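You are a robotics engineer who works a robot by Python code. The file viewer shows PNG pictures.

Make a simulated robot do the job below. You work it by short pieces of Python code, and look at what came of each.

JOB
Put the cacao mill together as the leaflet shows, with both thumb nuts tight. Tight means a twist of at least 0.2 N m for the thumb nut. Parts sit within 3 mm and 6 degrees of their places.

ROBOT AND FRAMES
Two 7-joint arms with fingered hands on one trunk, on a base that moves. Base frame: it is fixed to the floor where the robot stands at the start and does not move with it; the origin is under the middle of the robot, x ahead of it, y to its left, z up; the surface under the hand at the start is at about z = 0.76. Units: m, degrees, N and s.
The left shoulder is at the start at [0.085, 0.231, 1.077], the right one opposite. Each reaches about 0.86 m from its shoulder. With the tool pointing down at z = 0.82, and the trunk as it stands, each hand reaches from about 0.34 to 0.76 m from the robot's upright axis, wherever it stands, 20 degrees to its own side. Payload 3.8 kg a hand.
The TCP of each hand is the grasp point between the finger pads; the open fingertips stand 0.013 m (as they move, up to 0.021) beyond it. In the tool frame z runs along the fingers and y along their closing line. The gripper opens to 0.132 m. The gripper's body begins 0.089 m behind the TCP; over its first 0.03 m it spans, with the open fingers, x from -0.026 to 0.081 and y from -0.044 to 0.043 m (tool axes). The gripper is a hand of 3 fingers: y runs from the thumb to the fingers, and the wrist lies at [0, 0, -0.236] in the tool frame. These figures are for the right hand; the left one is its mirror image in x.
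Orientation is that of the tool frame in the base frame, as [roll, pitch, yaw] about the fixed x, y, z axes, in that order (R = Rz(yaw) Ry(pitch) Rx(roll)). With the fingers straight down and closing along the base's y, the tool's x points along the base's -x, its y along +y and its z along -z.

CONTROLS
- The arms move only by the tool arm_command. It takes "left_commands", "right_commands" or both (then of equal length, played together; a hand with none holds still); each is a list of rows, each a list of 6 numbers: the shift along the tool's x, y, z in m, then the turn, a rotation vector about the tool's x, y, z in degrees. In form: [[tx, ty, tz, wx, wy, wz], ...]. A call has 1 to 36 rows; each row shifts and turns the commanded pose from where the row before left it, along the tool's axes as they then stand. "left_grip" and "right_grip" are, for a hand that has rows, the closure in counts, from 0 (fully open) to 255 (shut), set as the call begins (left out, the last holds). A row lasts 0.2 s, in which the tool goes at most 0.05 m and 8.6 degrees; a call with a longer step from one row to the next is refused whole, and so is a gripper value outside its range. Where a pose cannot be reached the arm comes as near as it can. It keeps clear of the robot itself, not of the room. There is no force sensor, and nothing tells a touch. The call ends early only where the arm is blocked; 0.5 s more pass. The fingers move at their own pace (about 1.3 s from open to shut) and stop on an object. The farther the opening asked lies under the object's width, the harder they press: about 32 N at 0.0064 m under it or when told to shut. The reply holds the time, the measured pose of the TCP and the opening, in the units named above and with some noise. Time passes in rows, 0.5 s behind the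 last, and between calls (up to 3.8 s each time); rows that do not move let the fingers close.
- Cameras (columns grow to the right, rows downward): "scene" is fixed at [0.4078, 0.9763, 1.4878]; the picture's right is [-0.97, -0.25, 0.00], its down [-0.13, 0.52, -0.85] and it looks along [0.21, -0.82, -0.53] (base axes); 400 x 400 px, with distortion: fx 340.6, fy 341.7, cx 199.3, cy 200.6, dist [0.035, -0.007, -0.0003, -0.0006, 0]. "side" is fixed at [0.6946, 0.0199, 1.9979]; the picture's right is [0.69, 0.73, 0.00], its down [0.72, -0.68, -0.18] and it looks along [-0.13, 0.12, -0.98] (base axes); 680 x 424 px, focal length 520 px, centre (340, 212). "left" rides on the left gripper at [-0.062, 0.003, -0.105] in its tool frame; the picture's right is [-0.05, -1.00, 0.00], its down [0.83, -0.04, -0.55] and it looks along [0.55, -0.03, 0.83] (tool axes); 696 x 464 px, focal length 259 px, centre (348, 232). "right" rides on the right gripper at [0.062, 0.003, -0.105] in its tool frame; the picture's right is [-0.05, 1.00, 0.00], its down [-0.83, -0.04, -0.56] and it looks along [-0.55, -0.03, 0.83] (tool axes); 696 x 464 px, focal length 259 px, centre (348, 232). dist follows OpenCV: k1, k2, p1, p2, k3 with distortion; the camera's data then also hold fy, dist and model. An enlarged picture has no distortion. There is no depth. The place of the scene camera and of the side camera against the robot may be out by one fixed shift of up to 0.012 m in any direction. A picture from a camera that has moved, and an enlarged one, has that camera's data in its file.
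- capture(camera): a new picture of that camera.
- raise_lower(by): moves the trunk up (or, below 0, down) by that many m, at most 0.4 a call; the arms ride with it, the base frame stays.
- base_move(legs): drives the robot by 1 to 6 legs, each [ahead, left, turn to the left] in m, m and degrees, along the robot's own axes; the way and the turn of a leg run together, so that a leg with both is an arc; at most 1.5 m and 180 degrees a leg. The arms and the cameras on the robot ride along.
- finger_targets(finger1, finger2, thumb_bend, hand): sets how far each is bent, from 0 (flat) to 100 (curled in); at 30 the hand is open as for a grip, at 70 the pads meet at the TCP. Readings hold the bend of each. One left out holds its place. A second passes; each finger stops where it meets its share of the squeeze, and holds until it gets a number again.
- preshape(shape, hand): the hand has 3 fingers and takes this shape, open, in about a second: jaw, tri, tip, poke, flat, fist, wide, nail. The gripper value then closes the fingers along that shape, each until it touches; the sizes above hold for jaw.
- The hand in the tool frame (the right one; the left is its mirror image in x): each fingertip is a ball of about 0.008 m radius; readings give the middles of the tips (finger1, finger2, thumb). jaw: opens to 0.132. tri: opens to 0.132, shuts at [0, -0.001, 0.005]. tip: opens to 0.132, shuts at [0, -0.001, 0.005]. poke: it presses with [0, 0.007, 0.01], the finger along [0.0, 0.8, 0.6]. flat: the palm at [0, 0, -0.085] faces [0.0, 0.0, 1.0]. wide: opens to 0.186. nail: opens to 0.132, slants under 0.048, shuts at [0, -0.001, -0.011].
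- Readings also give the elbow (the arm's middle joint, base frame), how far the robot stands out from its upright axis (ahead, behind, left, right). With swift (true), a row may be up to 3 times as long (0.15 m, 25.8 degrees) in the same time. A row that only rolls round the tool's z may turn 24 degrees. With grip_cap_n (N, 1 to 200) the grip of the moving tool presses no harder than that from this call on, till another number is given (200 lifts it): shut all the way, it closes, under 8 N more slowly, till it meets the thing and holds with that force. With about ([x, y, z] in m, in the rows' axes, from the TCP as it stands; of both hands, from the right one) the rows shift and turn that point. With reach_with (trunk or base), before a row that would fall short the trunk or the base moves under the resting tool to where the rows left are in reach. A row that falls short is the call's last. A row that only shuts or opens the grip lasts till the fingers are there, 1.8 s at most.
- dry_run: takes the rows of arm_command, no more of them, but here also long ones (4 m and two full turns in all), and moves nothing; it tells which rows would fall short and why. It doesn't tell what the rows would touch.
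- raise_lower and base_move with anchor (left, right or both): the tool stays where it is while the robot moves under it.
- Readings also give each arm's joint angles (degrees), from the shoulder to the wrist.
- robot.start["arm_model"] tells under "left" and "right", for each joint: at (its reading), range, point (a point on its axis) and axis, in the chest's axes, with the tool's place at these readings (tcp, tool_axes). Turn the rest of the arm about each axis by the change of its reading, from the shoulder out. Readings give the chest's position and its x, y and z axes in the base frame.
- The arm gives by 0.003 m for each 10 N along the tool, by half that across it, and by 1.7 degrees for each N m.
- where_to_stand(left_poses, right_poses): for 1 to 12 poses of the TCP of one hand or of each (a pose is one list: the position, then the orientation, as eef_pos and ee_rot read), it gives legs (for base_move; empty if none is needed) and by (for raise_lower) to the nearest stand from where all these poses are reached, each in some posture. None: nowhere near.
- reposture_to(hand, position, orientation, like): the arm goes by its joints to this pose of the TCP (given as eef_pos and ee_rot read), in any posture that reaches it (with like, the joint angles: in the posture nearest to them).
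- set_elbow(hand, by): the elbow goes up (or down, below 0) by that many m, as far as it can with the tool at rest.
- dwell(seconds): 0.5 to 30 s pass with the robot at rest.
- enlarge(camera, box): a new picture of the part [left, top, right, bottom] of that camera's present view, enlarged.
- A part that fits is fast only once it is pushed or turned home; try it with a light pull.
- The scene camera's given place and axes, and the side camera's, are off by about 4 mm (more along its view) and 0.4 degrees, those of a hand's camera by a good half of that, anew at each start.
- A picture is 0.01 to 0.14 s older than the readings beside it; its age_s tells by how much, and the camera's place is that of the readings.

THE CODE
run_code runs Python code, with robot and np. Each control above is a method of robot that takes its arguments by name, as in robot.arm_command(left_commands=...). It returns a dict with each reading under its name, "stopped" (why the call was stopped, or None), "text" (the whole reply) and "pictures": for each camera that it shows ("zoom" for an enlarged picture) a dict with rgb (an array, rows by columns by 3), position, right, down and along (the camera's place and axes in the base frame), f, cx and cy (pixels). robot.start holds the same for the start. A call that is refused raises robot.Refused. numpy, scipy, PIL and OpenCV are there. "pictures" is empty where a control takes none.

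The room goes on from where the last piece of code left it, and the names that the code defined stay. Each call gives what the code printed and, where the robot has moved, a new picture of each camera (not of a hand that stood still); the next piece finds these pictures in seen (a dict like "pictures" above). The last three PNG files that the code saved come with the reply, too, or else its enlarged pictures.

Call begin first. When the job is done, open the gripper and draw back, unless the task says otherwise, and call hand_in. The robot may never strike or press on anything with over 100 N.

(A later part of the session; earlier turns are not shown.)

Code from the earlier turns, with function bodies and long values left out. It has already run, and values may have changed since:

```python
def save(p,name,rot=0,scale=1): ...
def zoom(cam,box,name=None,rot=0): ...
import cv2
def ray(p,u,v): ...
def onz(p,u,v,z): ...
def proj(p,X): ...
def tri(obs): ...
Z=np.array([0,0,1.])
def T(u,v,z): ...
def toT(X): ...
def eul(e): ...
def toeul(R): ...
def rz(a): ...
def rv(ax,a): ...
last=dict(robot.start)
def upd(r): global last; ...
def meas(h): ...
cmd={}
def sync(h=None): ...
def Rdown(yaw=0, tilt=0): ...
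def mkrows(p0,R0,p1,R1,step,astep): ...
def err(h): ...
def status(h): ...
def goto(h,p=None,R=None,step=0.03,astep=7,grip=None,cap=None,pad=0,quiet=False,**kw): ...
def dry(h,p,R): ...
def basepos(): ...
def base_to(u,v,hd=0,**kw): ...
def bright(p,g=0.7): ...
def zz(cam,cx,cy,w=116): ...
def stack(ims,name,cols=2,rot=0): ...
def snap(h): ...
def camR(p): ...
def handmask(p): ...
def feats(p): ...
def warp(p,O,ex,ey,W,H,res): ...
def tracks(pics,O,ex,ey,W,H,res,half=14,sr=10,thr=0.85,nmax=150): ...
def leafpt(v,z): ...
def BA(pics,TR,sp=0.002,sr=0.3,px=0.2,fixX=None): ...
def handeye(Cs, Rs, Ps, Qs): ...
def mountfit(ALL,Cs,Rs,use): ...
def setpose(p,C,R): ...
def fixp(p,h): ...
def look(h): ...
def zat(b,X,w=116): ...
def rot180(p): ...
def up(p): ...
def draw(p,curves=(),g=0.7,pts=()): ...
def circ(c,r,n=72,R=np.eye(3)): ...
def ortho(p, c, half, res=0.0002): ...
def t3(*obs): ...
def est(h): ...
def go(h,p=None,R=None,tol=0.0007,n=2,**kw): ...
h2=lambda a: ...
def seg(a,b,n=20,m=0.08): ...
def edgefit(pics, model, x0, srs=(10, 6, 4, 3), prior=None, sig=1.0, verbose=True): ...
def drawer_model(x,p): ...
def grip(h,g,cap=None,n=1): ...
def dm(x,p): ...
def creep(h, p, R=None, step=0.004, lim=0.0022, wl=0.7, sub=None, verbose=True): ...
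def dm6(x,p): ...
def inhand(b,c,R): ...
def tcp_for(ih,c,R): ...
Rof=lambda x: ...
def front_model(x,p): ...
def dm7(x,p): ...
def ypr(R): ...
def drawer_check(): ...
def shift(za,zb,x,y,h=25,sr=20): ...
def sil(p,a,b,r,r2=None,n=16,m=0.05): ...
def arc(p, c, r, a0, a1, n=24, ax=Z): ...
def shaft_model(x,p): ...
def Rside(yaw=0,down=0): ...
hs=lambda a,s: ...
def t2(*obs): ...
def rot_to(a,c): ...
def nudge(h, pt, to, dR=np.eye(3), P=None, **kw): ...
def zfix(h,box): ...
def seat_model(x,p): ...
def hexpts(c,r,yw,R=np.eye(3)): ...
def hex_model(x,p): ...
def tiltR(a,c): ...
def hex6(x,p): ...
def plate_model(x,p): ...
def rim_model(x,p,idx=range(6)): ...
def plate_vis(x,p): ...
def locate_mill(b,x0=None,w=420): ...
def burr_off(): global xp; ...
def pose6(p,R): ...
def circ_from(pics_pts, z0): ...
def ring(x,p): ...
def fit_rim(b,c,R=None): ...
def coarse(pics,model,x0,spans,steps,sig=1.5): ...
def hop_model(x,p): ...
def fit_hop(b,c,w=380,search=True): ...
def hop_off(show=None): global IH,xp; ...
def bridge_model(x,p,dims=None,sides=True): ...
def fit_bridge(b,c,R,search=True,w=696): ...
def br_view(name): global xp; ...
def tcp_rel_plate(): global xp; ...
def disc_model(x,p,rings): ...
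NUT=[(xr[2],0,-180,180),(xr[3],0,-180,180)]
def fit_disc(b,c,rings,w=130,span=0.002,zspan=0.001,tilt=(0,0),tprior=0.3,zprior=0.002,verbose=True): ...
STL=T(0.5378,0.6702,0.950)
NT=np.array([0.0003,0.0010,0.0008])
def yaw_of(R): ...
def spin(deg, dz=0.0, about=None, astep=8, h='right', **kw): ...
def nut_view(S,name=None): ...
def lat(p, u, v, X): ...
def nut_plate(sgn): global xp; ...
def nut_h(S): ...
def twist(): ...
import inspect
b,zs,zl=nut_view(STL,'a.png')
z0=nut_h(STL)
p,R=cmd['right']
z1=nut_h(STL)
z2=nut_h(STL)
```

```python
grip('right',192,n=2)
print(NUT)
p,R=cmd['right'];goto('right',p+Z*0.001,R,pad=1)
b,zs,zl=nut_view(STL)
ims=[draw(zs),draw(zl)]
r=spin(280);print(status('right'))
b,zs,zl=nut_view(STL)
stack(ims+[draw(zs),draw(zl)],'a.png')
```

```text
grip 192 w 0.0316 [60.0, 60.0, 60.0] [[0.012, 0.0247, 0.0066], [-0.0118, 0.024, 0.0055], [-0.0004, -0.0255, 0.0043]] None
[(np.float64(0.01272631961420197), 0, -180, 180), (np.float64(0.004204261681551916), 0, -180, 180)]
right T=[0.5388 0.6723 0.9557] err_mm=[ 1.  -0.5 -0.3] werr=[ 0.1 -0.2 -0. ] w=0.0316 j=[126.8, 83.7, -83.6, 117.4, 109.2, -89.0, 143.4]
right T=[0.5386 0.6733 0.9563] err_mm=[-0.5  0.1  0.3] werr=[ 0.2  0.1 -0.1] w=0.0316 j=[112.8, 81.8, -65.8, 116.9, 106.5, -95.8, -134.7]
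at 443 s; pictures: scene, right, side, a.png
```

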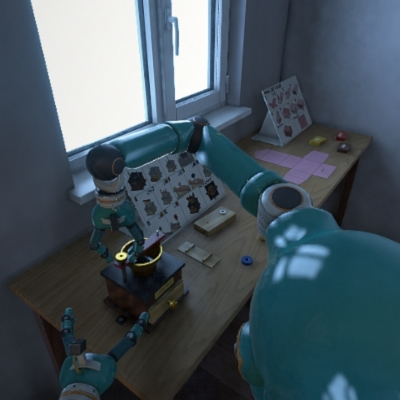

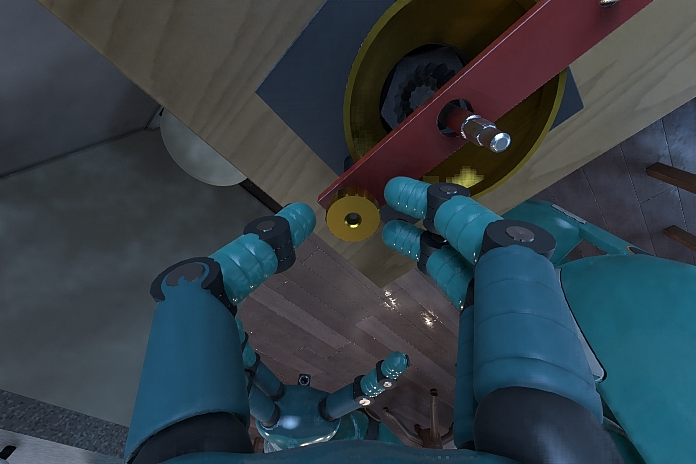

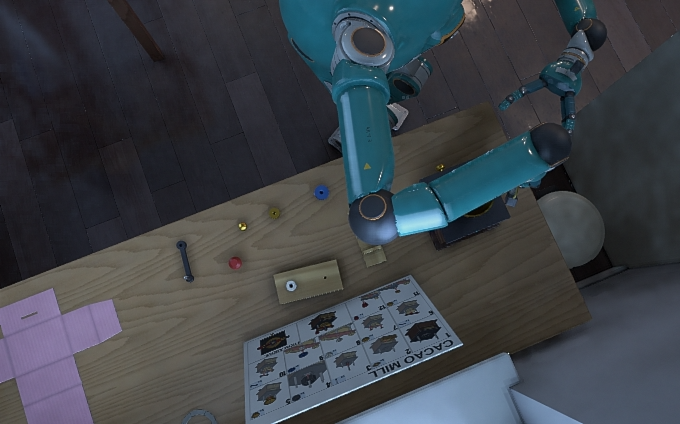

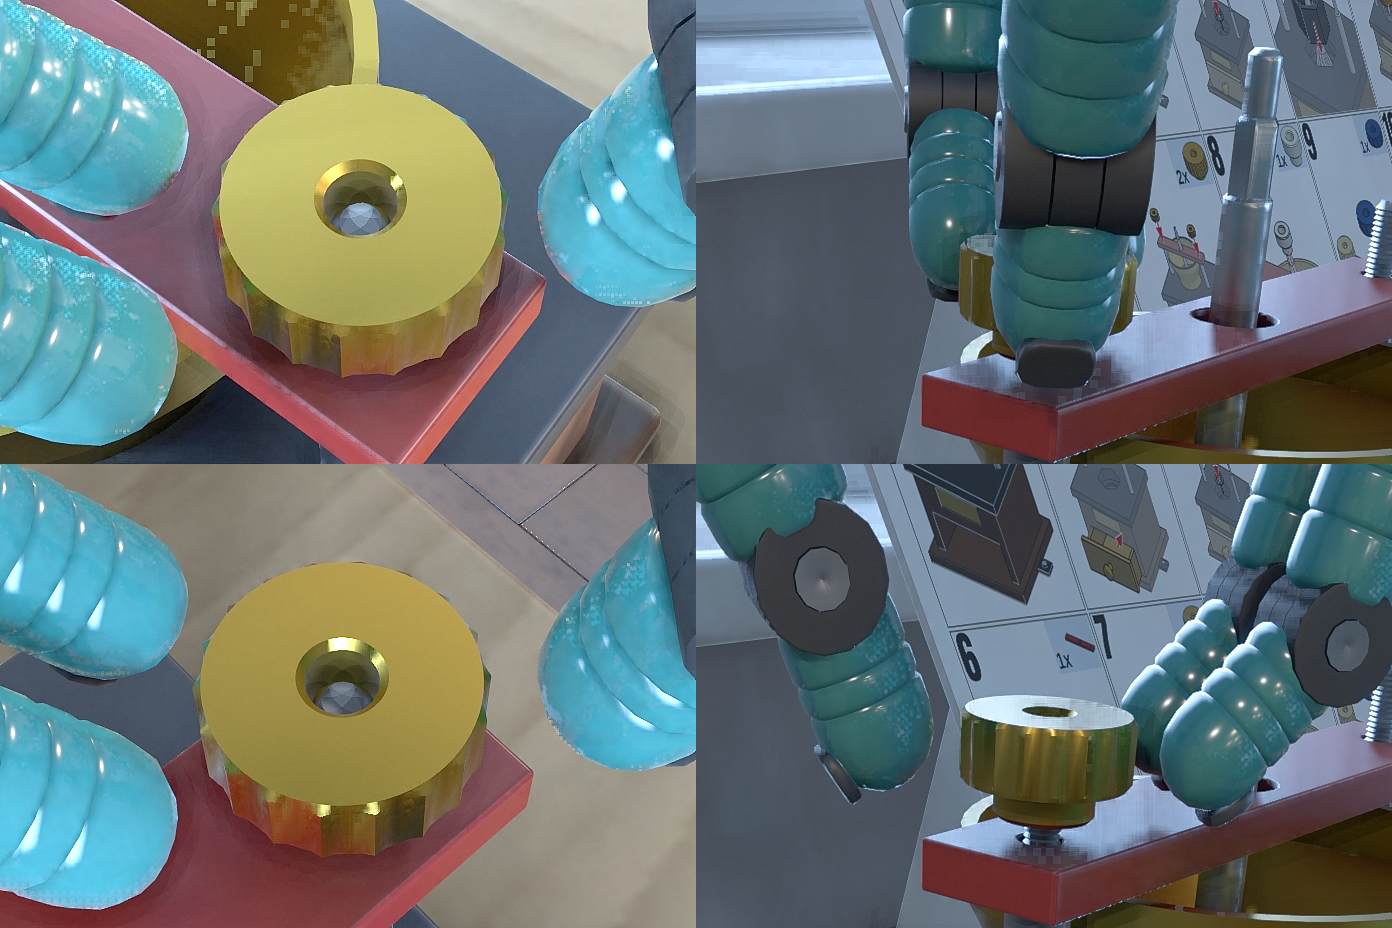

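```python
def nut_in_tool():
    b=look('right');P,Q=b['tcp'];c=P+Q@(NT+np.array([0,0,0.002]))
    x,z=fit_disc(b,c,NUT,verbose=False,zspan=0.002,zprior=0.004)
    t=Q.T@(T(*x[:3])-P);return t,x,z,(P,Q)
t,x,z,(P,Q)=nut_in_tool();print(t*1e3,x)
def recentre(zt=0.0018):
    t,x,z,(P,Q)=nut_in_tool()
    d=Q@(t-np.array([NT[0],NT[1],zt]))
    print('nut in tool',np.round(t*1e3,2),'nut',np.round(x[:3],4))
    p,R=cmd['right']
    if np.linalg.norm(d)<0.004: goto('right',p+d,R,pad=1,quiet=True)
    else: print('too far',d)
    return t
recentre();t,x,z,_=nut_in_tool();print(t*1e3)
stack([draw(z)],'a.png',cols=1)
```

```text
[0.563  1.4051 3.1487] [ 0.5378  0.6723  0.9532  0.0041 -0.0838]
nut in tool [0.58 1.41 3.12] nut [0.5378 0.6723 0.9532]
[0.5892 1.5622 1.8216]
at 443 s; pictures: scene, side, a.png
```

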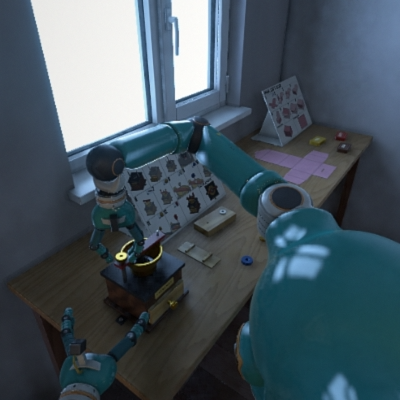

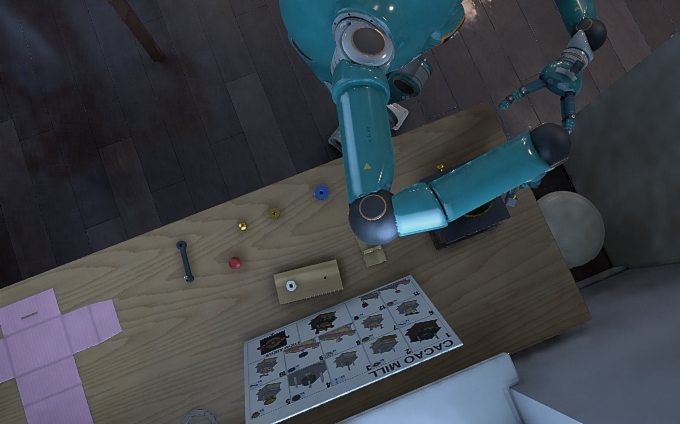

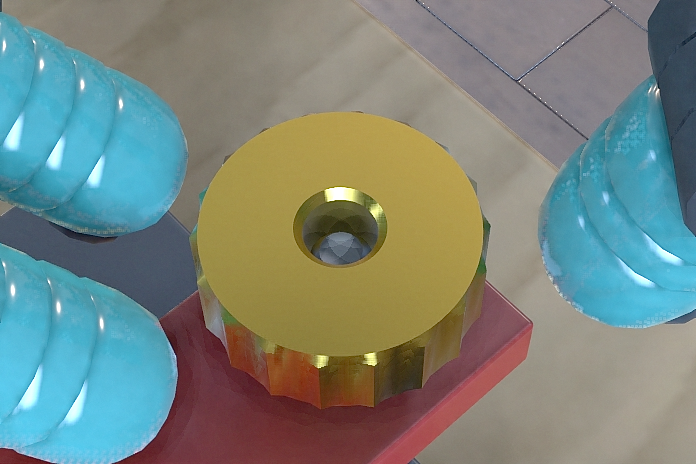

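```python
def stroke(total=280,n=4,dz=-0.0008,lim=0.45,cap=None):
    out=[]
    for i in range(n):
        r=spin(-total/n,dz/n)
        if r['stopped']: break
        e,w=twist();y=yaw_of(cmd['right'][1])
        print(f"yaw {y:.0f} lag {np.round(e,1)} w {np.round(w,2)} wid {last['right_width']} j7 {last['right_joint angles'][6]}")
        if w[2]>lim: print('resistance');break
grip('right',255,cap=10,n=2)
print(twist())
stroke()
b,zs,zl=nut_view(STL,'a.png')
```

```text
grip 255 w 0.0196 [64.0, 65.0, 64.0] [[0.0126, 0.0165, 0.0052], [-0.0113, 0.0163, 0.0046], [0.0, -0.0183, 0.0042]] None
(array([ 0.0153, -0.0735, -0.9313]), array([ 0.1642,  0.0727, -0.1855]))
yaw 70 lag [ 0.7 -0.4  0. ] w [ 0.19 -0.06 -0.09] wid 0.0195 j7 -65.1
yaw -0 lag [-0.9 -0.9 -0.5] w [ 0.18  0.16 -0.27] wid 0.0196 j7 4.5
yaw -70 lag [-0.8 -0.5  0.2] w [ 0.21  0.08 -0.25] wid 0.0195 j7 74.1
yaw -140 lag [-1.7 -1.1  0.7] w [ 0.46 -0.25 -0.36] wid 0.0195 j7 143.9
at 453 s; pictures: scene, right, side, a.png
```

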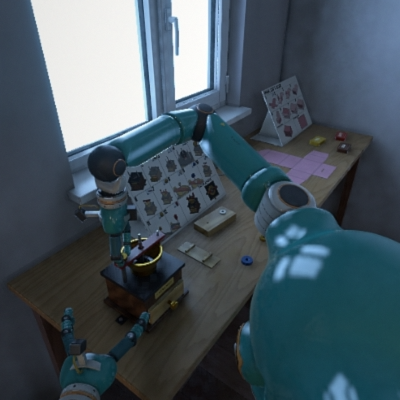

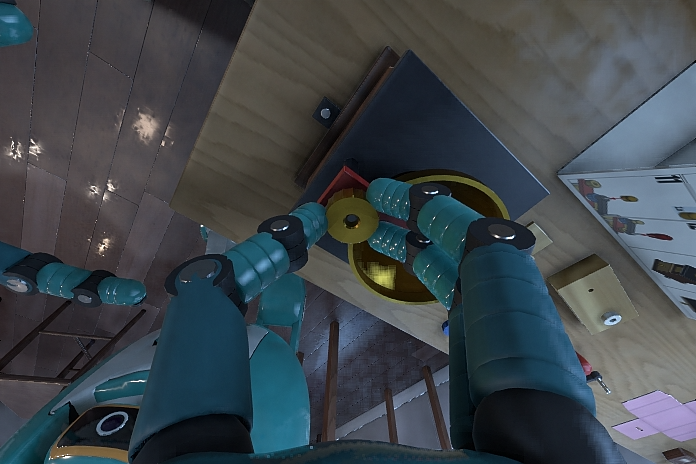

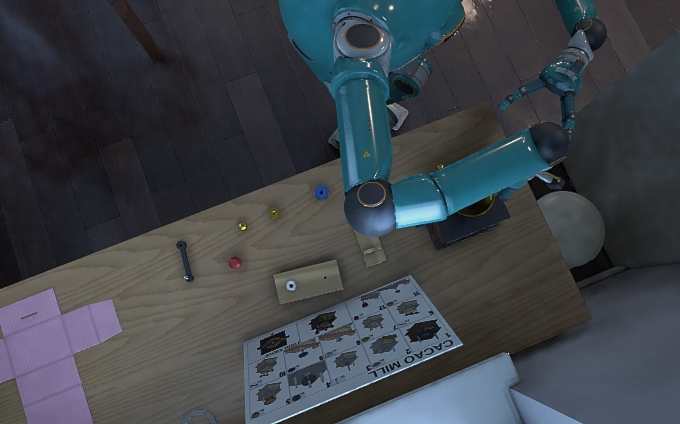

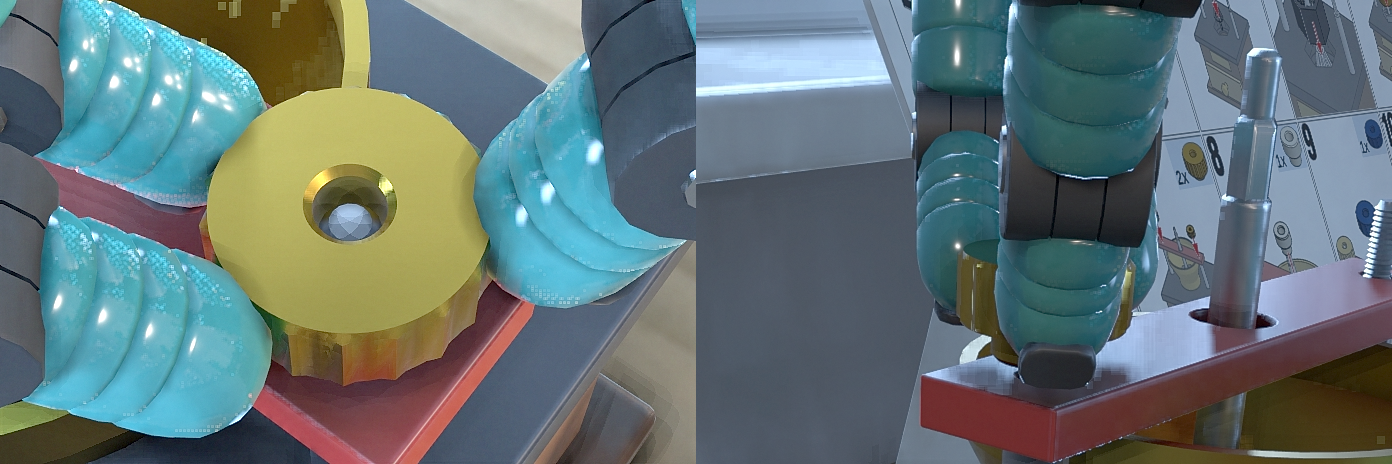

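```python
def wind_back(total=280,n=4,dz=0.0):
    rec=[]
    grip('right',192,n=2)
    p,R=cmd['right'];goto('right',p+Z*0.001,R,quiet=True)
    for i in range(n+1):
        if i: spin(total/n)
        t,x,z,(P,Q)=nut_in_tool();p,R=cmd['right']
        rec.append((yaw_of(R),t,p,R));print(f"yaw {yaw_of(R):.0f} nut in tool {np.round(t*1e3,2)} nut {np.round(x[:3],4)}")
    return rec
rec=wind_back()
# best spin axis: true grasp centre sits at NT in the tool; the command that puts the nut there is p+R(t-NT)
for y,t,p,R in rec: print(round(y),np.round(toT(p+R@(t-NT)+R@NT),4))
stack([draw(nut_h(STL))],'a.png',cols=1)
```

```text
grip 192 w 0.0324 [60.0, 60.0, 60.0] [[0.012, 0.0245, 0.0052], [-0.0117, 0.0244, 0.0044], [0.0, -0.0256, 0.004]] None
yaw -140 nut in tool [-0.35  0.03  3.22] nut [0.5368 0.6721 0.9527]
yaw -70 nut in tool [ 0.35 -1.    3.2 ] nut [0.5367 0.6716 0.953 ]
yaw -0 nut in tool [0.66 0.11 3.93] nut [0.5372 0.6707 0.9525]
yaw 70 nut in tool [0.49 0.75 3.01] nut [0.5385 0.6706 0.9534]
yaw 140 nut in tool [-0.36  0.36  2.16] nut [0.5376 0.6718 0.9523]
-140 [0.5375 0.6721 0.9517]
-70 [0.5367 0.6712 0.9517]
0 [0.5382 0.6709 0.9509]
70 [0.5388 0.6715 0.9519]
140 [0.5385 0.6727 0.9527]
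at 464 s; pictures: scene, right, side, a.png
```

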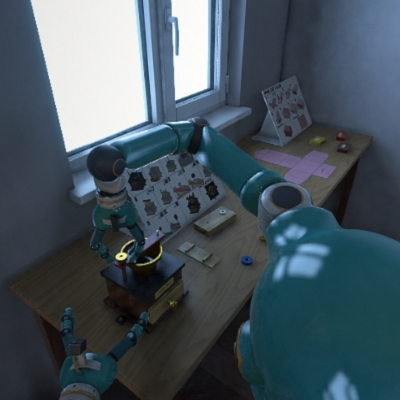

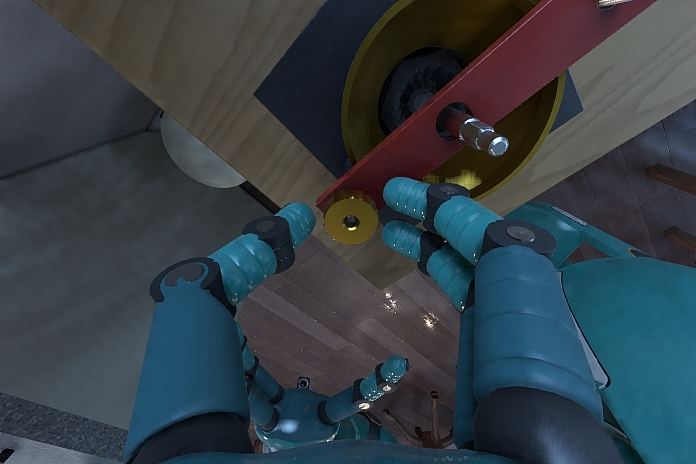

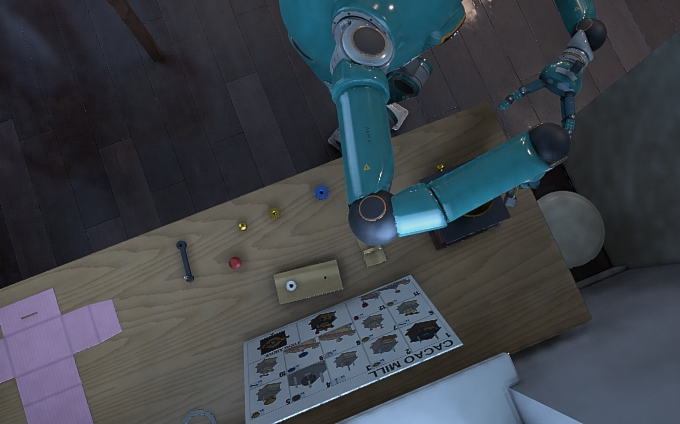

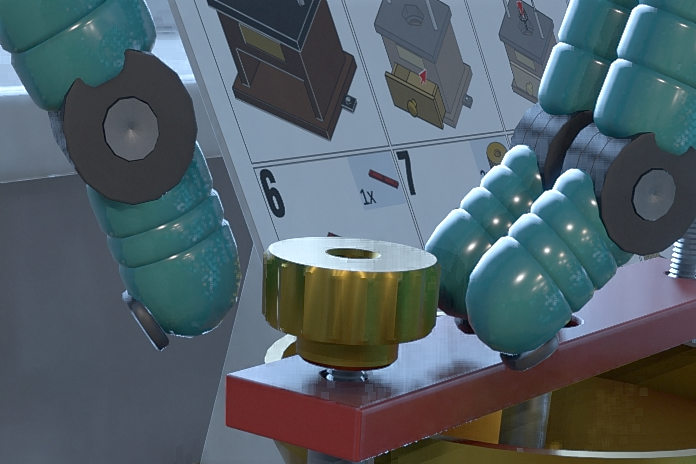

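```python
AX=np.array([0.5380,0.6717])
def set_axis(AX,zt=0.0018):
    t,x,z,(P,Q)=nut_in_tool();p,R=cmd['right']
    c=toT(p+R@NT);cn=T(AX[0],AX[1],c[2]-(t[2]-zt))
    goto('right',cn-R@NT,R,quiet=True,pad=1)
    t,x,z,_=nut_in_tool();print('nut in tool',np.round(t*1e3,2),np.round(x[:3],4))
set_axis(AX)
grip('right',255,cap=10,n=2);stroke()
grip('right',192,n=2);p,R=cmd['right'];goto('right',p+Z*0.001,R,quiet=True);spin(280)
set_axis(AX)
stack([draw(nut_h(STL))],'a.png',cols=1)
```

```text
nut in tool [-0.56  0.39  3.  ] [0.5372 0.6713 0.9531]
grip 255 w 0.0181 [65.0, 64.0, 64.0] [[0.0119, 0.0156, 0.0046], [-0.0123, 0.0169, 0.0047], [-0.0002, -0.0175, 0.0043]] None
yaw 70 lag [-0.  -1.4  0.5] w [-0.04 -0.09 -0.4 ] wid 0.0182 j7 -64.7
yaw -0 lag [-1.1 -0.9  0. ] w [ 0.51 -0.15 -0.33] wid 0.0183 j7 5.1
yaw -70 lag [-0.3  0.2  1.4] w [ 0.25 -0.14 -0.14] wid 0.0175 j7 74.2
yaw -140 lag [0.3 0.7 1.5] w [ 0.26 -0.24 -0.29] wid 0.0171 j7 143.9
grip 192 w 0.0305 [60.0, 60.0, 61.0] [[0.0123, 0.0239, 0.0057], [-0.012, 0.0248, 0.0057], [0.0002, -0.0256, 0.0044]] None
nut in tool [1.37 1.13 2.51] [0.5372 0.671  0.9515]
at 484 s; pictures: scene, side, a.png
```

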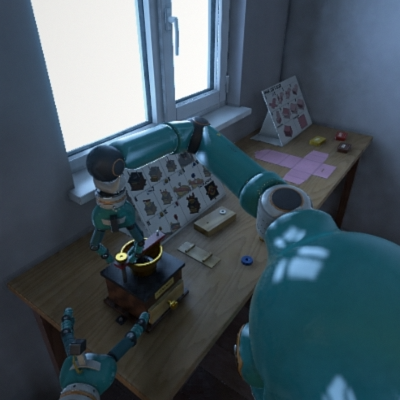

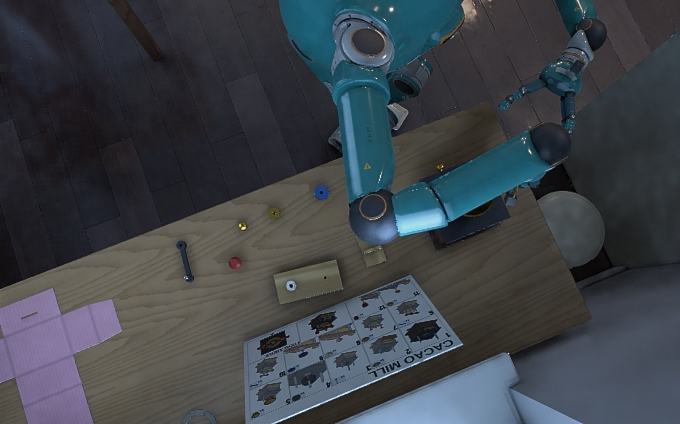

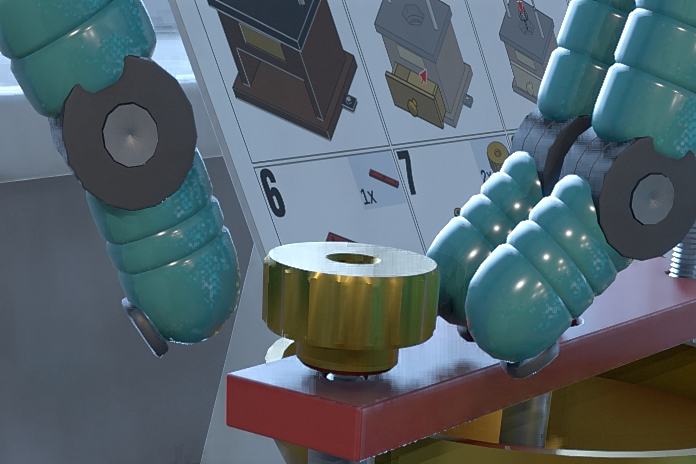

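```python
grip('right',255,cap=10,n=2);stroke(n=7,dz=-0.0005,lim=0.1)
y=yaw_of(cmd['right'][1])
grip('right',192,n=2);p,R=cmd['right'];goto('right',p+Z*0.001,R,quiet=True);spin(140-y)
set_axis(AX,0.0022)
stack([draw(nut_h(STL))],'a.png',cols=1)
```

```text
grip 255 w 0.0169 [64.0, 65.0, 65.0] [[0.0115, 0.0173, 0.0056], [-0.012, 0.016, 0.0047], [0.0001, -0.0183, 0.0035]] None
yaw 100 lag [-0.2  0.1  1. ] w [ 0.12 -0.07 -0.17] wid 0.0169 j7 -94.7
yaw 60 lag [-0.4  0.7  2.1] w [-0.04 -0.09 -0.18] wid 0.0158 j7 -54.8
yaw 20 lag [ 0.2 -0.5  2.7] w [ 0.14 -0.25 -0.21] wid 0.0158 j7 -15.1
yaw -20 lag [ 0.  -0.6  2.2] w [ 0.06 -0.43 -0.33] wid 0.0153 j7 24.9
yaw -60 lag [-1.  -1.5  1.4] w [ 0.02 -0.45 -0.25] wid 0.0153 j7 64.5
yaw -100 lag [-0.9 -0.6  2. ] w [-0.05 -0.27 -0.25] wid 0.0152 j7 104.3
yaw -140 lag [-1.4  1.3  1.6] w [ 0.09 -0.27 -0.13] wid 0.0154 j7 143.9
grip 192 w 0.0339 [60.0, 60.0, 59.0] [[0.0124, 0.0248, 0.0048], [-0.0121, 0.024, 0.0059], [0.0, -0.0258, 0.0038]] None
nut in tool [1.67 2.08 2.18] [0.5382 0.6709 0.9505]
at 505 s; pictures: scene, right, side, a.png
```

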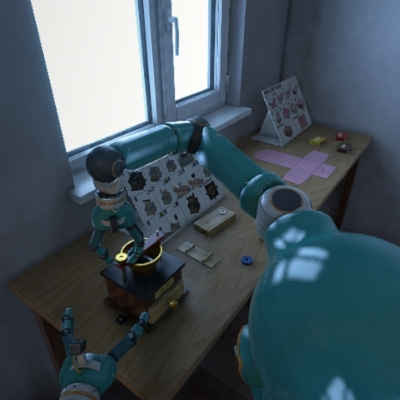

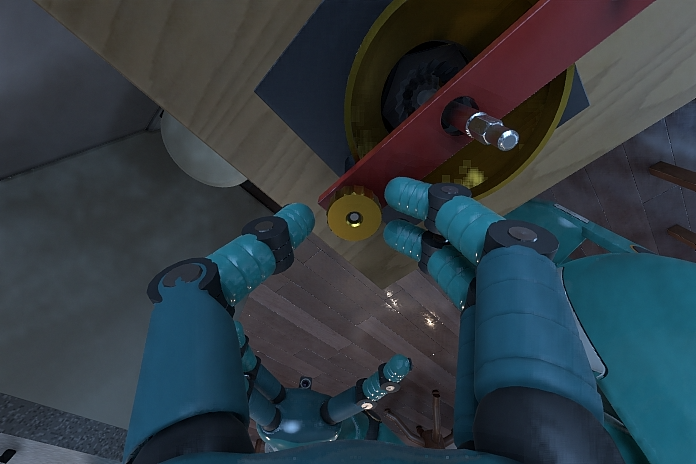

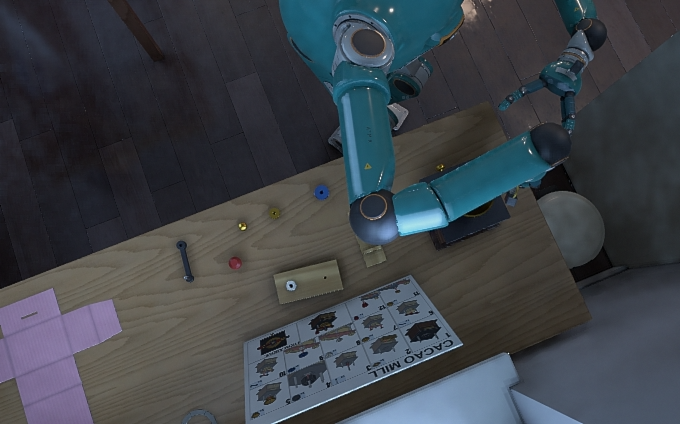

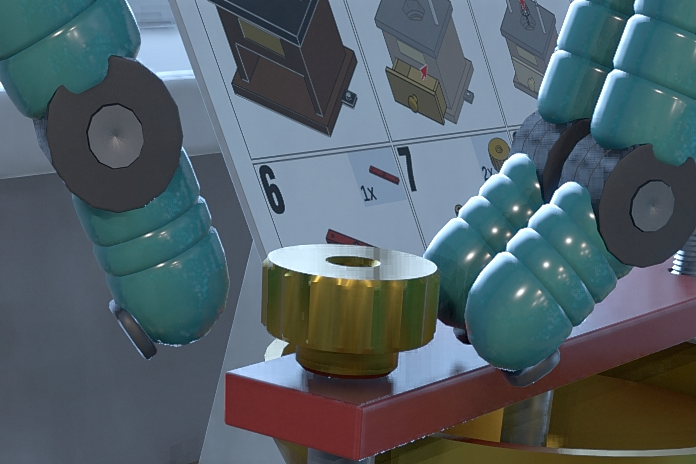

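```python
set_axis(np.array([0.5380,0.6712]),0.0010)
grip('right',255,cap=12,n=2);print(twist())
stroke(n=10,dz=-0.0004,lim=0.15)
b,zs,zl=nut_view(STL,'a.png')
```

```text
nut in tool [1.65 2.12 0.86] [0.539  0.6715 0.9512]
grip 255 w 0.0203 [64.0, 65.0, 64.0] [[0.0122, 0.0178, 0.0044], [-0.0122, 0.0162, 0.0051], [0.0002, -0.0175, 0.0028]] None
(array([0.3196, 1.5872, 2.4561]), array([ 0.0814,  0.0546, -0.2824]))
yaw 112 lag [-0.3  2.1  2.1] w [ 0.13  0.03 -0.09] wid 0.0182 j7 -106.4
yaw 84 lag [-0.   1.4  1.5] w [ 0.31 -0.28 -0.34] wid 0.0183 j7 -78.3
yaw 56 lag [0.6 1.4 2.3] w [ 0.57 -0.17 -0.28] wid 0.0183 j7 -50.8
yaw 28 lag [1.3 0.6 1.9] w [ 0.21 -0.33 -0.24] wid 0.0183 j7 -23.1
yaw -0 lag [0.9 0.4 1.9] w [ 0.05 -0.39 -0.52] wid 0.0183 j7 4.9
yaw -28 lag [-0.6 -0.5  1.6] w [-0.11 -0.1  -0.48] wid 0.0187 j7 32.7
yaw -56 lag [-0.3 -0.7  1.1] w [ 0.04 -0.32 -0.38] wid 0.0186 j7 60.5
yaw -84 lag [-1.3 -0.9  1.6] w [-0.12 -0.19 -0.53] wid 0.0186 j7 88.7
yaw -112 lag [-0.7 -0.7  1.3] w [-0.12 -0.16 -0.1 ] wid 0.0187 j7 116.3
yaw -140 lag [-2.1  0.3  2.5] w [-0.04  0.1  -0.41] wid 0.0188 j7 144.0
at 519 s; pictures: scene, right, side, a.png
```

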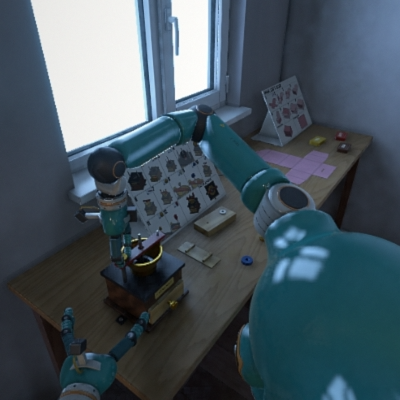

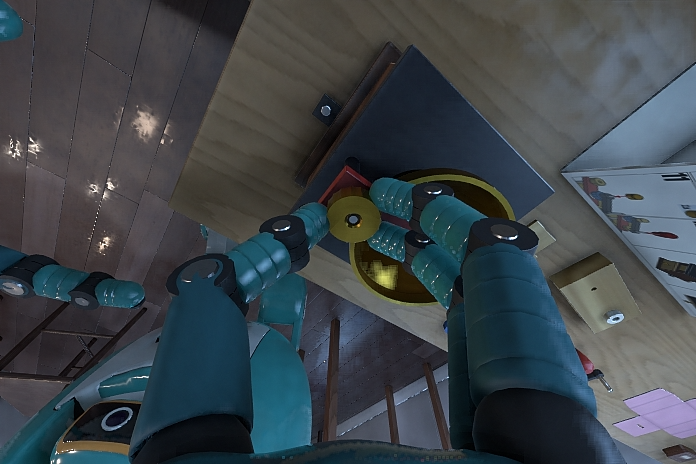

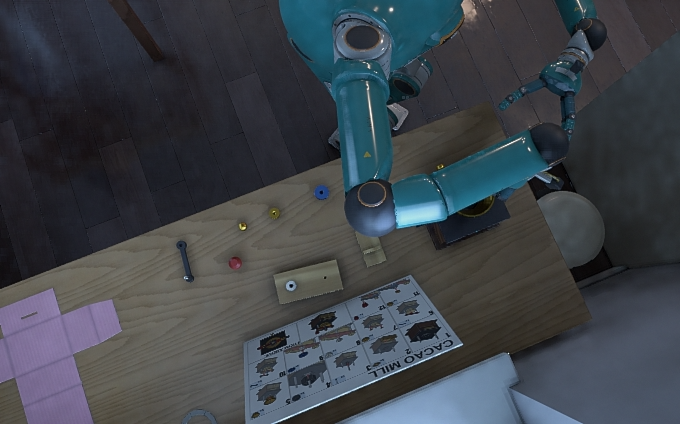

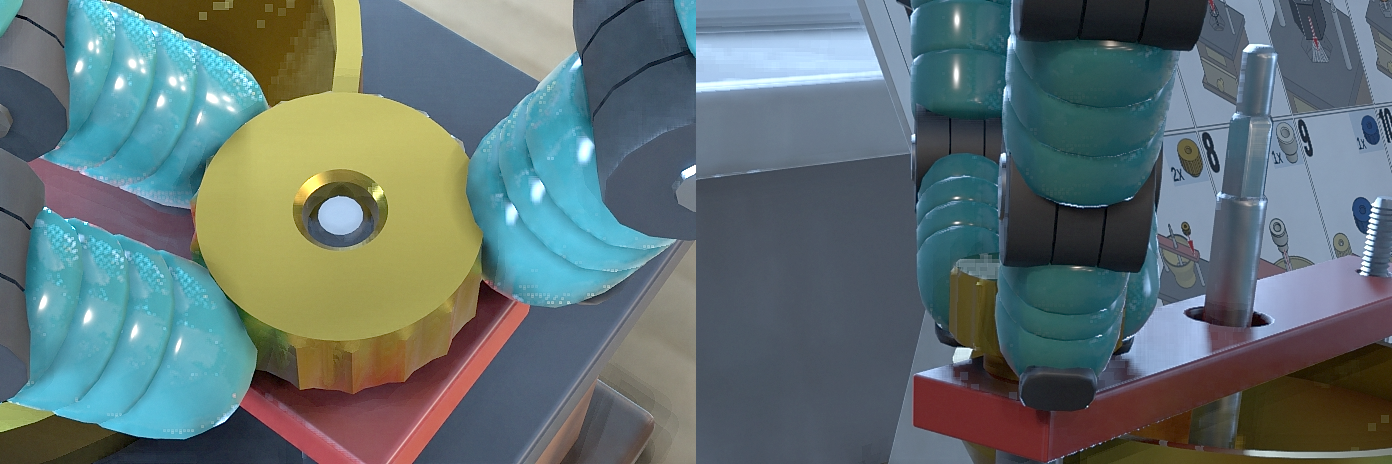

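```python
grip('right',192,n=2);print(twist());p,R=cmd['right'];goto('right',p+Z*0.002,R,quiet=True);print(twist());spin(280);print(twist())
t,x,z,_=nut_in_tool();print(t*1e3,x)
l=look('left')
stack([draw(zat(l,STL-Z*0.008,116)),draw(zat(l,STL-Z*0.012,50))],'a.png')
```

```text
grip 192 w 0.0317 [60.0, 60.0, 60.0] [[0.0124, 0.024, 0.006], [-0.0118, 0.0239, 0.0061], [-0.0001, -0.025, 0.004]] None
(array([-0.8342,  1.5666,  3.1497]), array([ 0.1107, -0.0442, -0.2883]))
(array([-0.7083,  0.5253,  2.9486]), array([ 0.1176, -0.0972, -0.2943]))
(array([-1.055 ,  2.7799,  3.2735]), array([ 0.4436, -0.0626,  0.0121]))
[2.3842 2.5582 3.6888] [ 0.5375  0.6715  0.9507 -0.009  -0.0381]
at 528 s; pictures: scene, right, side, a.png
```

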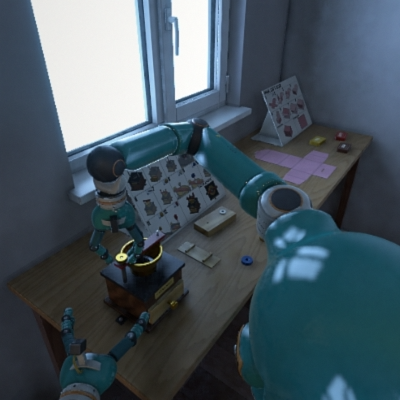

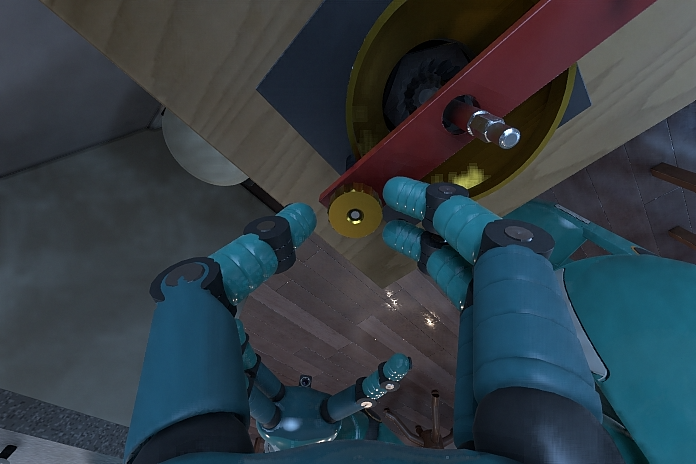

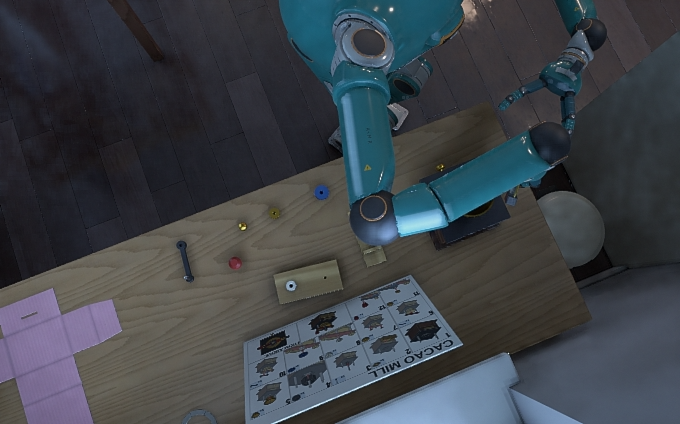

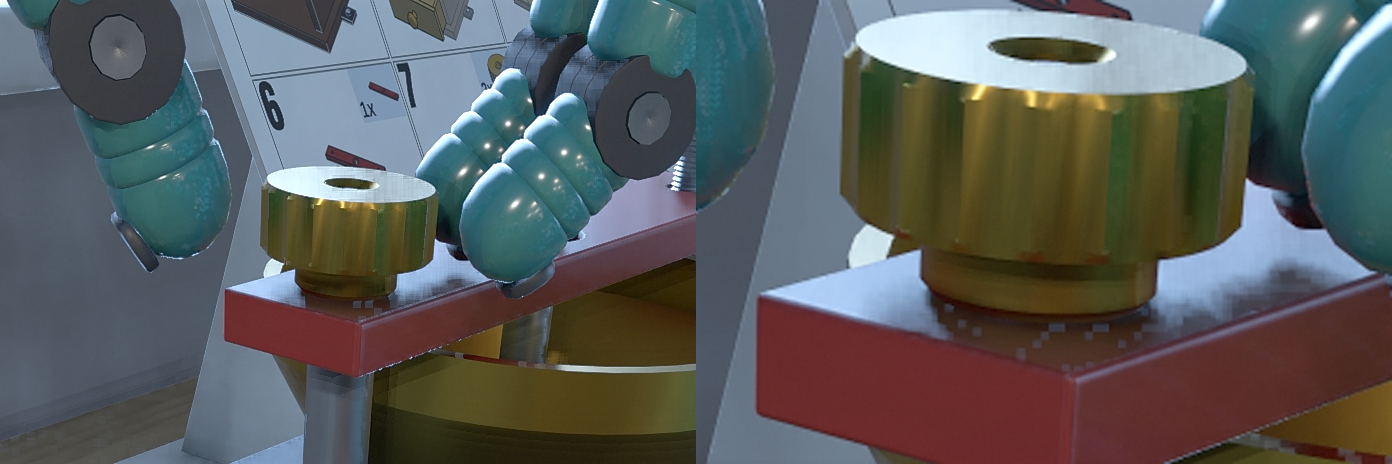

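```python
def resync(h='right'):
    cmd[h]=est(h)
def centre_on_nut(zt=0.0010,n=3):
    for i in range(n):
        t,x,z,(P,Q)=nut_in_tool()
        d=Q@(t-np.array([NT[0],NT[1],zt]))
        print('nut in tool',np.round(t*1e3,2),np.round(x[:3],4))
        if np.linalg.norm(d)<0.0005 or np.linalg.norm(d)>0.006 or i==n-1: break
        goto('right',cmd['right'][0]+d,cmd['right'][1],pad=1,quiet=True)
    P,Q=est('right');cmd['right']=(P,cmd['right'][1])
def flutes(z,x,dz=0.004,r=0.0132):
    # brightness round the knurled flank, by tool azimuth, on the camera side
    P,Q=z['tcp'];c=T(*x[:3]);a=np.radians(np.arange(-45,45.1,0.5));g=z['rgb'].astype(np.float32).mean(2)
    out=0
    for d in (0.003,0.005,0.007):
        X=c[None]+r*(np.cos(a)[:,None]*Q[:,0]+np.sin(a)[:,None]*Q[:,1])-Z*d
        q=proj(z,X).astype(np.float32);out=out+cv2.remap(g,q[:,0][None],q[:,1][None],cv2.INTER_LINEAR)[0]
    return out/3
centre_on_nut()
grip('right',255,cap=20,n=3)
def tw(n=3):
    a=[twist() for i in range(n)];return np.mean([i[0] for i in a],0),np.mean([i[1] for i in a],0),np.std([i[1][2] for i in a])
print(tw())
ims=[]
for i in range(8):
    spin(-6);e,w,s=tw(2);t,x,z,_=nut_in_tool();ims.append(draw(z)[100:440,150:550])
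    print(f"yaw {yaw_of(cmd['right'][1]):.0f} lag {np.round(e,1)} w {np.round(w,2)} s {s:.2f} wid {last['right_width']} tips {last['right_fingertips']}")
    if w[2]>0.6: break
stack(ims,'a.png',cols=4)
```

```text
nut in tool [2.39 2.56 3.68] [0.5375 0.6715 0.9507]
nut in tool [-0.57  1.3   1.13] [0.5385 0.6707 0.9491]
nut in tool [0.71 0.6  0.92] [0.5376 0.6714 0.9502]
grip 255 w 0.0178 [65.0, 65.0, 64.0] [[0.0115, 0.0157, 0.0048], [-0.0121, 0.0155, 0.0051], [-0.0003, -0.0178, 0.0045]] None
(array([ 0.0603,  0.0233, -0.3037]), array([ 0.3138, -0.0835, -0.1842]), np.float64(2.7755575615628914e-17))
yaw 134 lag [-0.5  0.3 -0.2] w [ 0.39 -0.12 -0.18] s 0.00 wid 0.018 tips [[0.0115, 0.0157, 0.0048], [-0.0119, 0.015, 0.0044], [-0.0003, -0.0178, 0.0045]]
yaw 128 lag [ 0.3  0.3 -0.9] w [ 0.2  -0.07 -0.08] s 0.00 wid 0.0181 tips [[0.0115, 0.0157, 0.0048], [-0.0119, 0.015, 0.0044], [-0.0003, -0.0178, 0.0045]]
yaw 122 lag [ 0.8  0.3 -0.7] w [ 0.3  -0.07 -0.18] s 0.00 wid 0.0179 tips [[0.0115, 0.0157, 0.0048], [-0.0119, 0.015, 0.0044], [-0.0003, -0.0178, 0.0045]]
yaw 116 lag [ 0.3  0.1 -1.2] w [ 0.25 -0.18 -0.24] s 0.00 wid 0.0179 tips [[0.0115, 0.0157, 0.0048], [-0.0119, 0.015, 0.0044], [-0.0003, -0.0178, 0.0045]]
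yaw 110 lag [ 0.4 -0.2 -1.1] w [ 0.2  -0.07 -0.19] s 0.00 wid 0.0179 tips [[0.0115, 0.0157, 0.0048], [-0.0119, 0.015, 0.0044], [-0.0003, -0.0178, 0.0045]]
yaw 104 lag [ 1.7 -0.4 -0.1] w [ 0.21 -0.15 -0.2 ] s 0.00 wid 0.0179 tips [[0.0115, 0.0157, 0.0048], [-0.0119, 0.015, 0.0044], [-0.0003, -0.0178, 0.0045]]
yaw 98 lag [ 1.5 -0.3 -0.2] w [ 0.2  -0.08 -0.09] s 0.00 wid 0.0179 tips [[0.0115, 0.0157, 0.0048], [-0.0119, 0.015, 0.0044], [-0.0003, -0.0178, 0.0045]]
yaw 92 lag [ 0.7 -0.1 -1.3] w [ 0.18 -0.16 -0.42] s 0.00 wid 0.0178 tips [[0.0115, 0.0157, 0.0048], [-0.0119, 0.015, 0.0044], [-0.0003, -0.0178, 0.0045]]
at 535 s; pictures: scene, right, side, a.png
```

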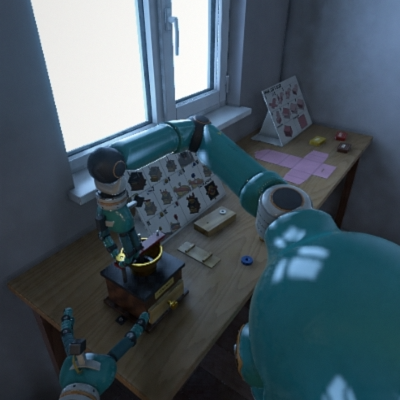

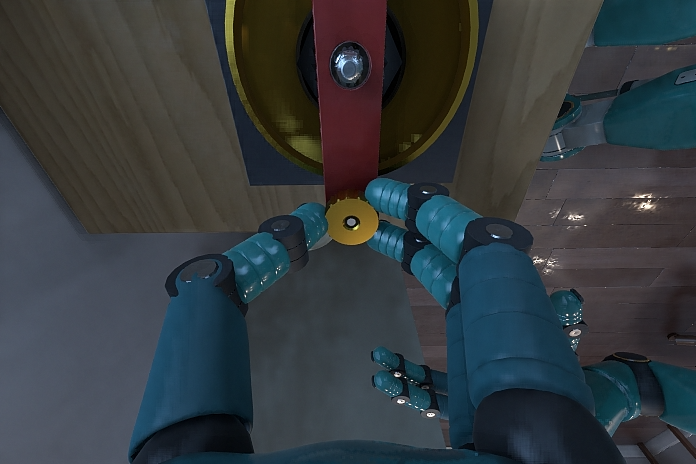

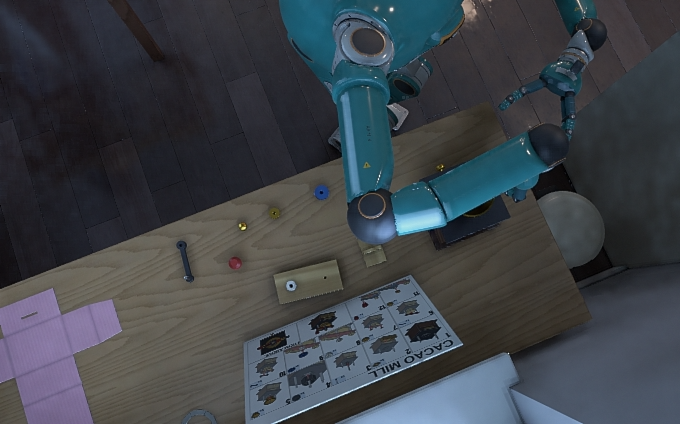

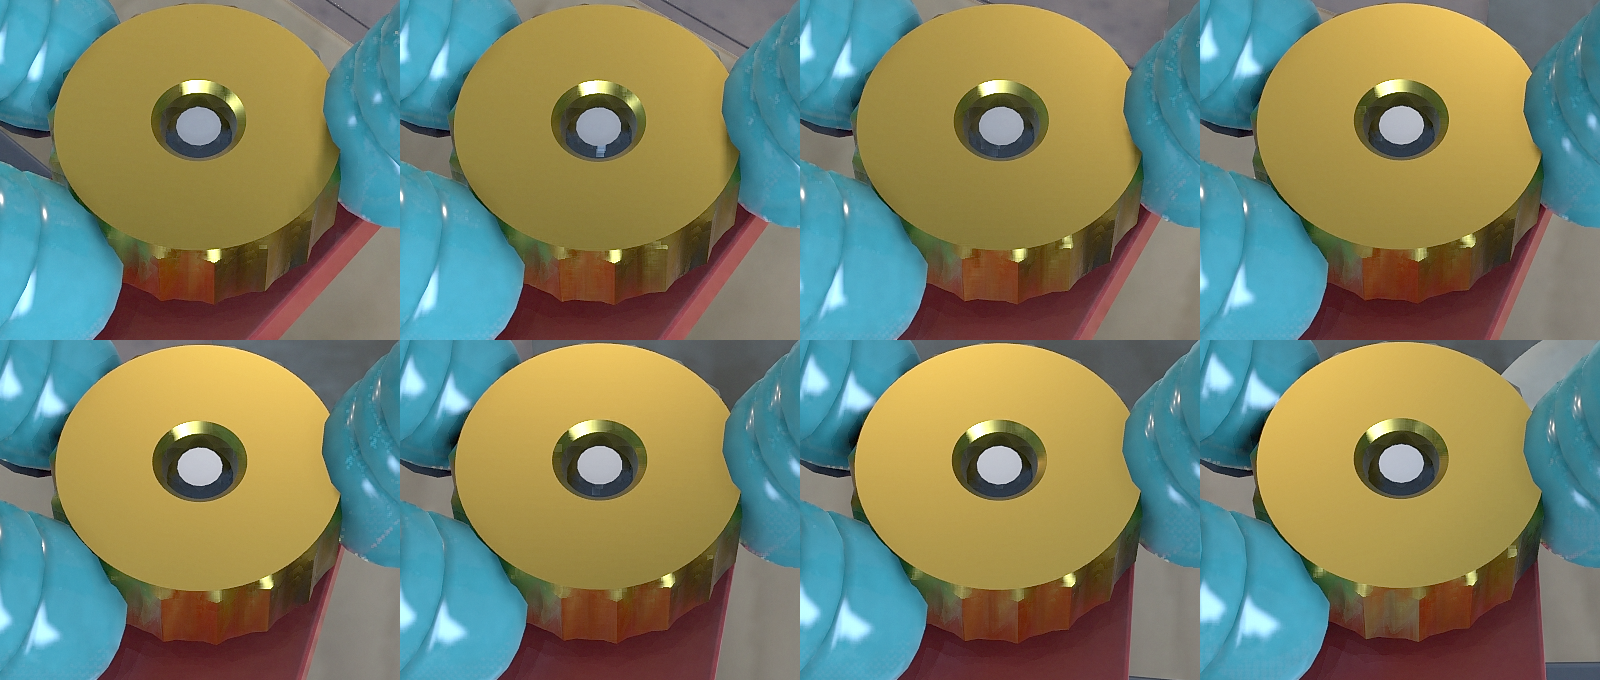

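```python
def flute_phase(z,x,N=18):
    P,Q=z['tcp'];c=T(*x[:3]);a=np.radians(np.arange(-30,30,0.25));g=cv2.GaussianBlur(z['rgb'].astype(np.float32),(0,0),0.8)
    s=0
    for d in np.arange(0.002,0.0081,0.0005):
        X=c[None]+0.0134*(np.cos(a)[:,None]*Q[:,0]+np.sin(a)[:,None]*Q[:,1])-Z*d
        q=proj(z,X).astype(np.float32);v=cv2.remap(g,q[:,0][None],q[:,1][None],cv2.INTER_LINEAR)[0]
        s=s+np.linalg.norm(np.gradient(v,axis=0),axis=1)
    s=s**2;F=(s*np.exp(1j*N*a)).sum()/s.sum()
    return np.degrees(np.angle(F))/N,abs(F)
def fine(nmax,step=8,ylim=-140,slip=3.0,wl=0.6,name='a.png'):
    ims=[];t,x,z,_=nut_in_tool();ph0,q=flute_phase(z,x);tot=0;ims.append(draw(z)[100:440,150:550])
    for i in range(nmax):
        if yaw_of(cmd['right'][1])-step<ylim-0.5: break
        r=spin(-step)
        if r['stopped']:break
        e,w=twist();t,x,z,_=nut_in_tool();ims.append(draw(z)[100:440,150:550])
        ph,q=flute_phase(z,x);d=(ph-ph0+10)%20-10;tot+=d;ph0=ph
        print(f"yaw {yaw_of(cmd['right'][1]):.0f} lag {np.round(e,1)} wz {w[2]:.2f} slip {tot:.1f} q {q:.2f} wid {last['right_width']} t {np.round(t*1e3,1)}")
        if w[2]>wl or abs(tot)>slip: break
    stack(ims[-8:],name,cols=4)
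fine(30)
```

```text
yaw 84 lag [ 1.   0.1 -0.7] wz -0.15 slip -0.3 q 0.59 wid 0.0178 t [0.6 0.7 0.3]
yaw 76 lag [ 0.8  0.2 -0.2] wz -0.20 slip -0.5 q 0.66 wid 0.0178 t [0.7 0.7 0.4]
yaw 68 lag [ 0.6 -0.5  0.2] wz -0.23 slip -0.7 q 0.64 wid 0.0178 t [0.5 0.6 0.7]
yaw 60 lag [ 0.9 -0.3  0.2] wz -0.19 slip -1.3 q 0.66 wid 0.0178 t [0.5 0.7 0.6]
yaw 52 lag [ 1.1 -0.3  0.1] wz -0.17 slip -1.4 q 0.75 wid 0.0178 t [0.7 0.7 0.5]
yaw 44 lag [ 1.2 -0.2 -0.5] wz -0.21 slip -1.7 q 0.68 wid 0.0178 t [0.6 0.7 0.4]
yaw 36 lag [ 1.2  0.4 -0.1] wz -0.10 slip -2.5 q 0.42 wid 0.0178 t [0.6 0.7 0.7]
yaw 28 lag [0.4 0.3 0.3] wz -0.01 slip -2.8 q 0.52 wid 0.0178 t [0.7 0.6 0.7]
yaw 20 lag [ 0.5 -0.1 -0.5] wz 0.16 slip -3.8 q 0.67 wid 0.0178 t [0.7 0.6 0.5]
at 540 s; pictures: scene, right, side, a.png
```

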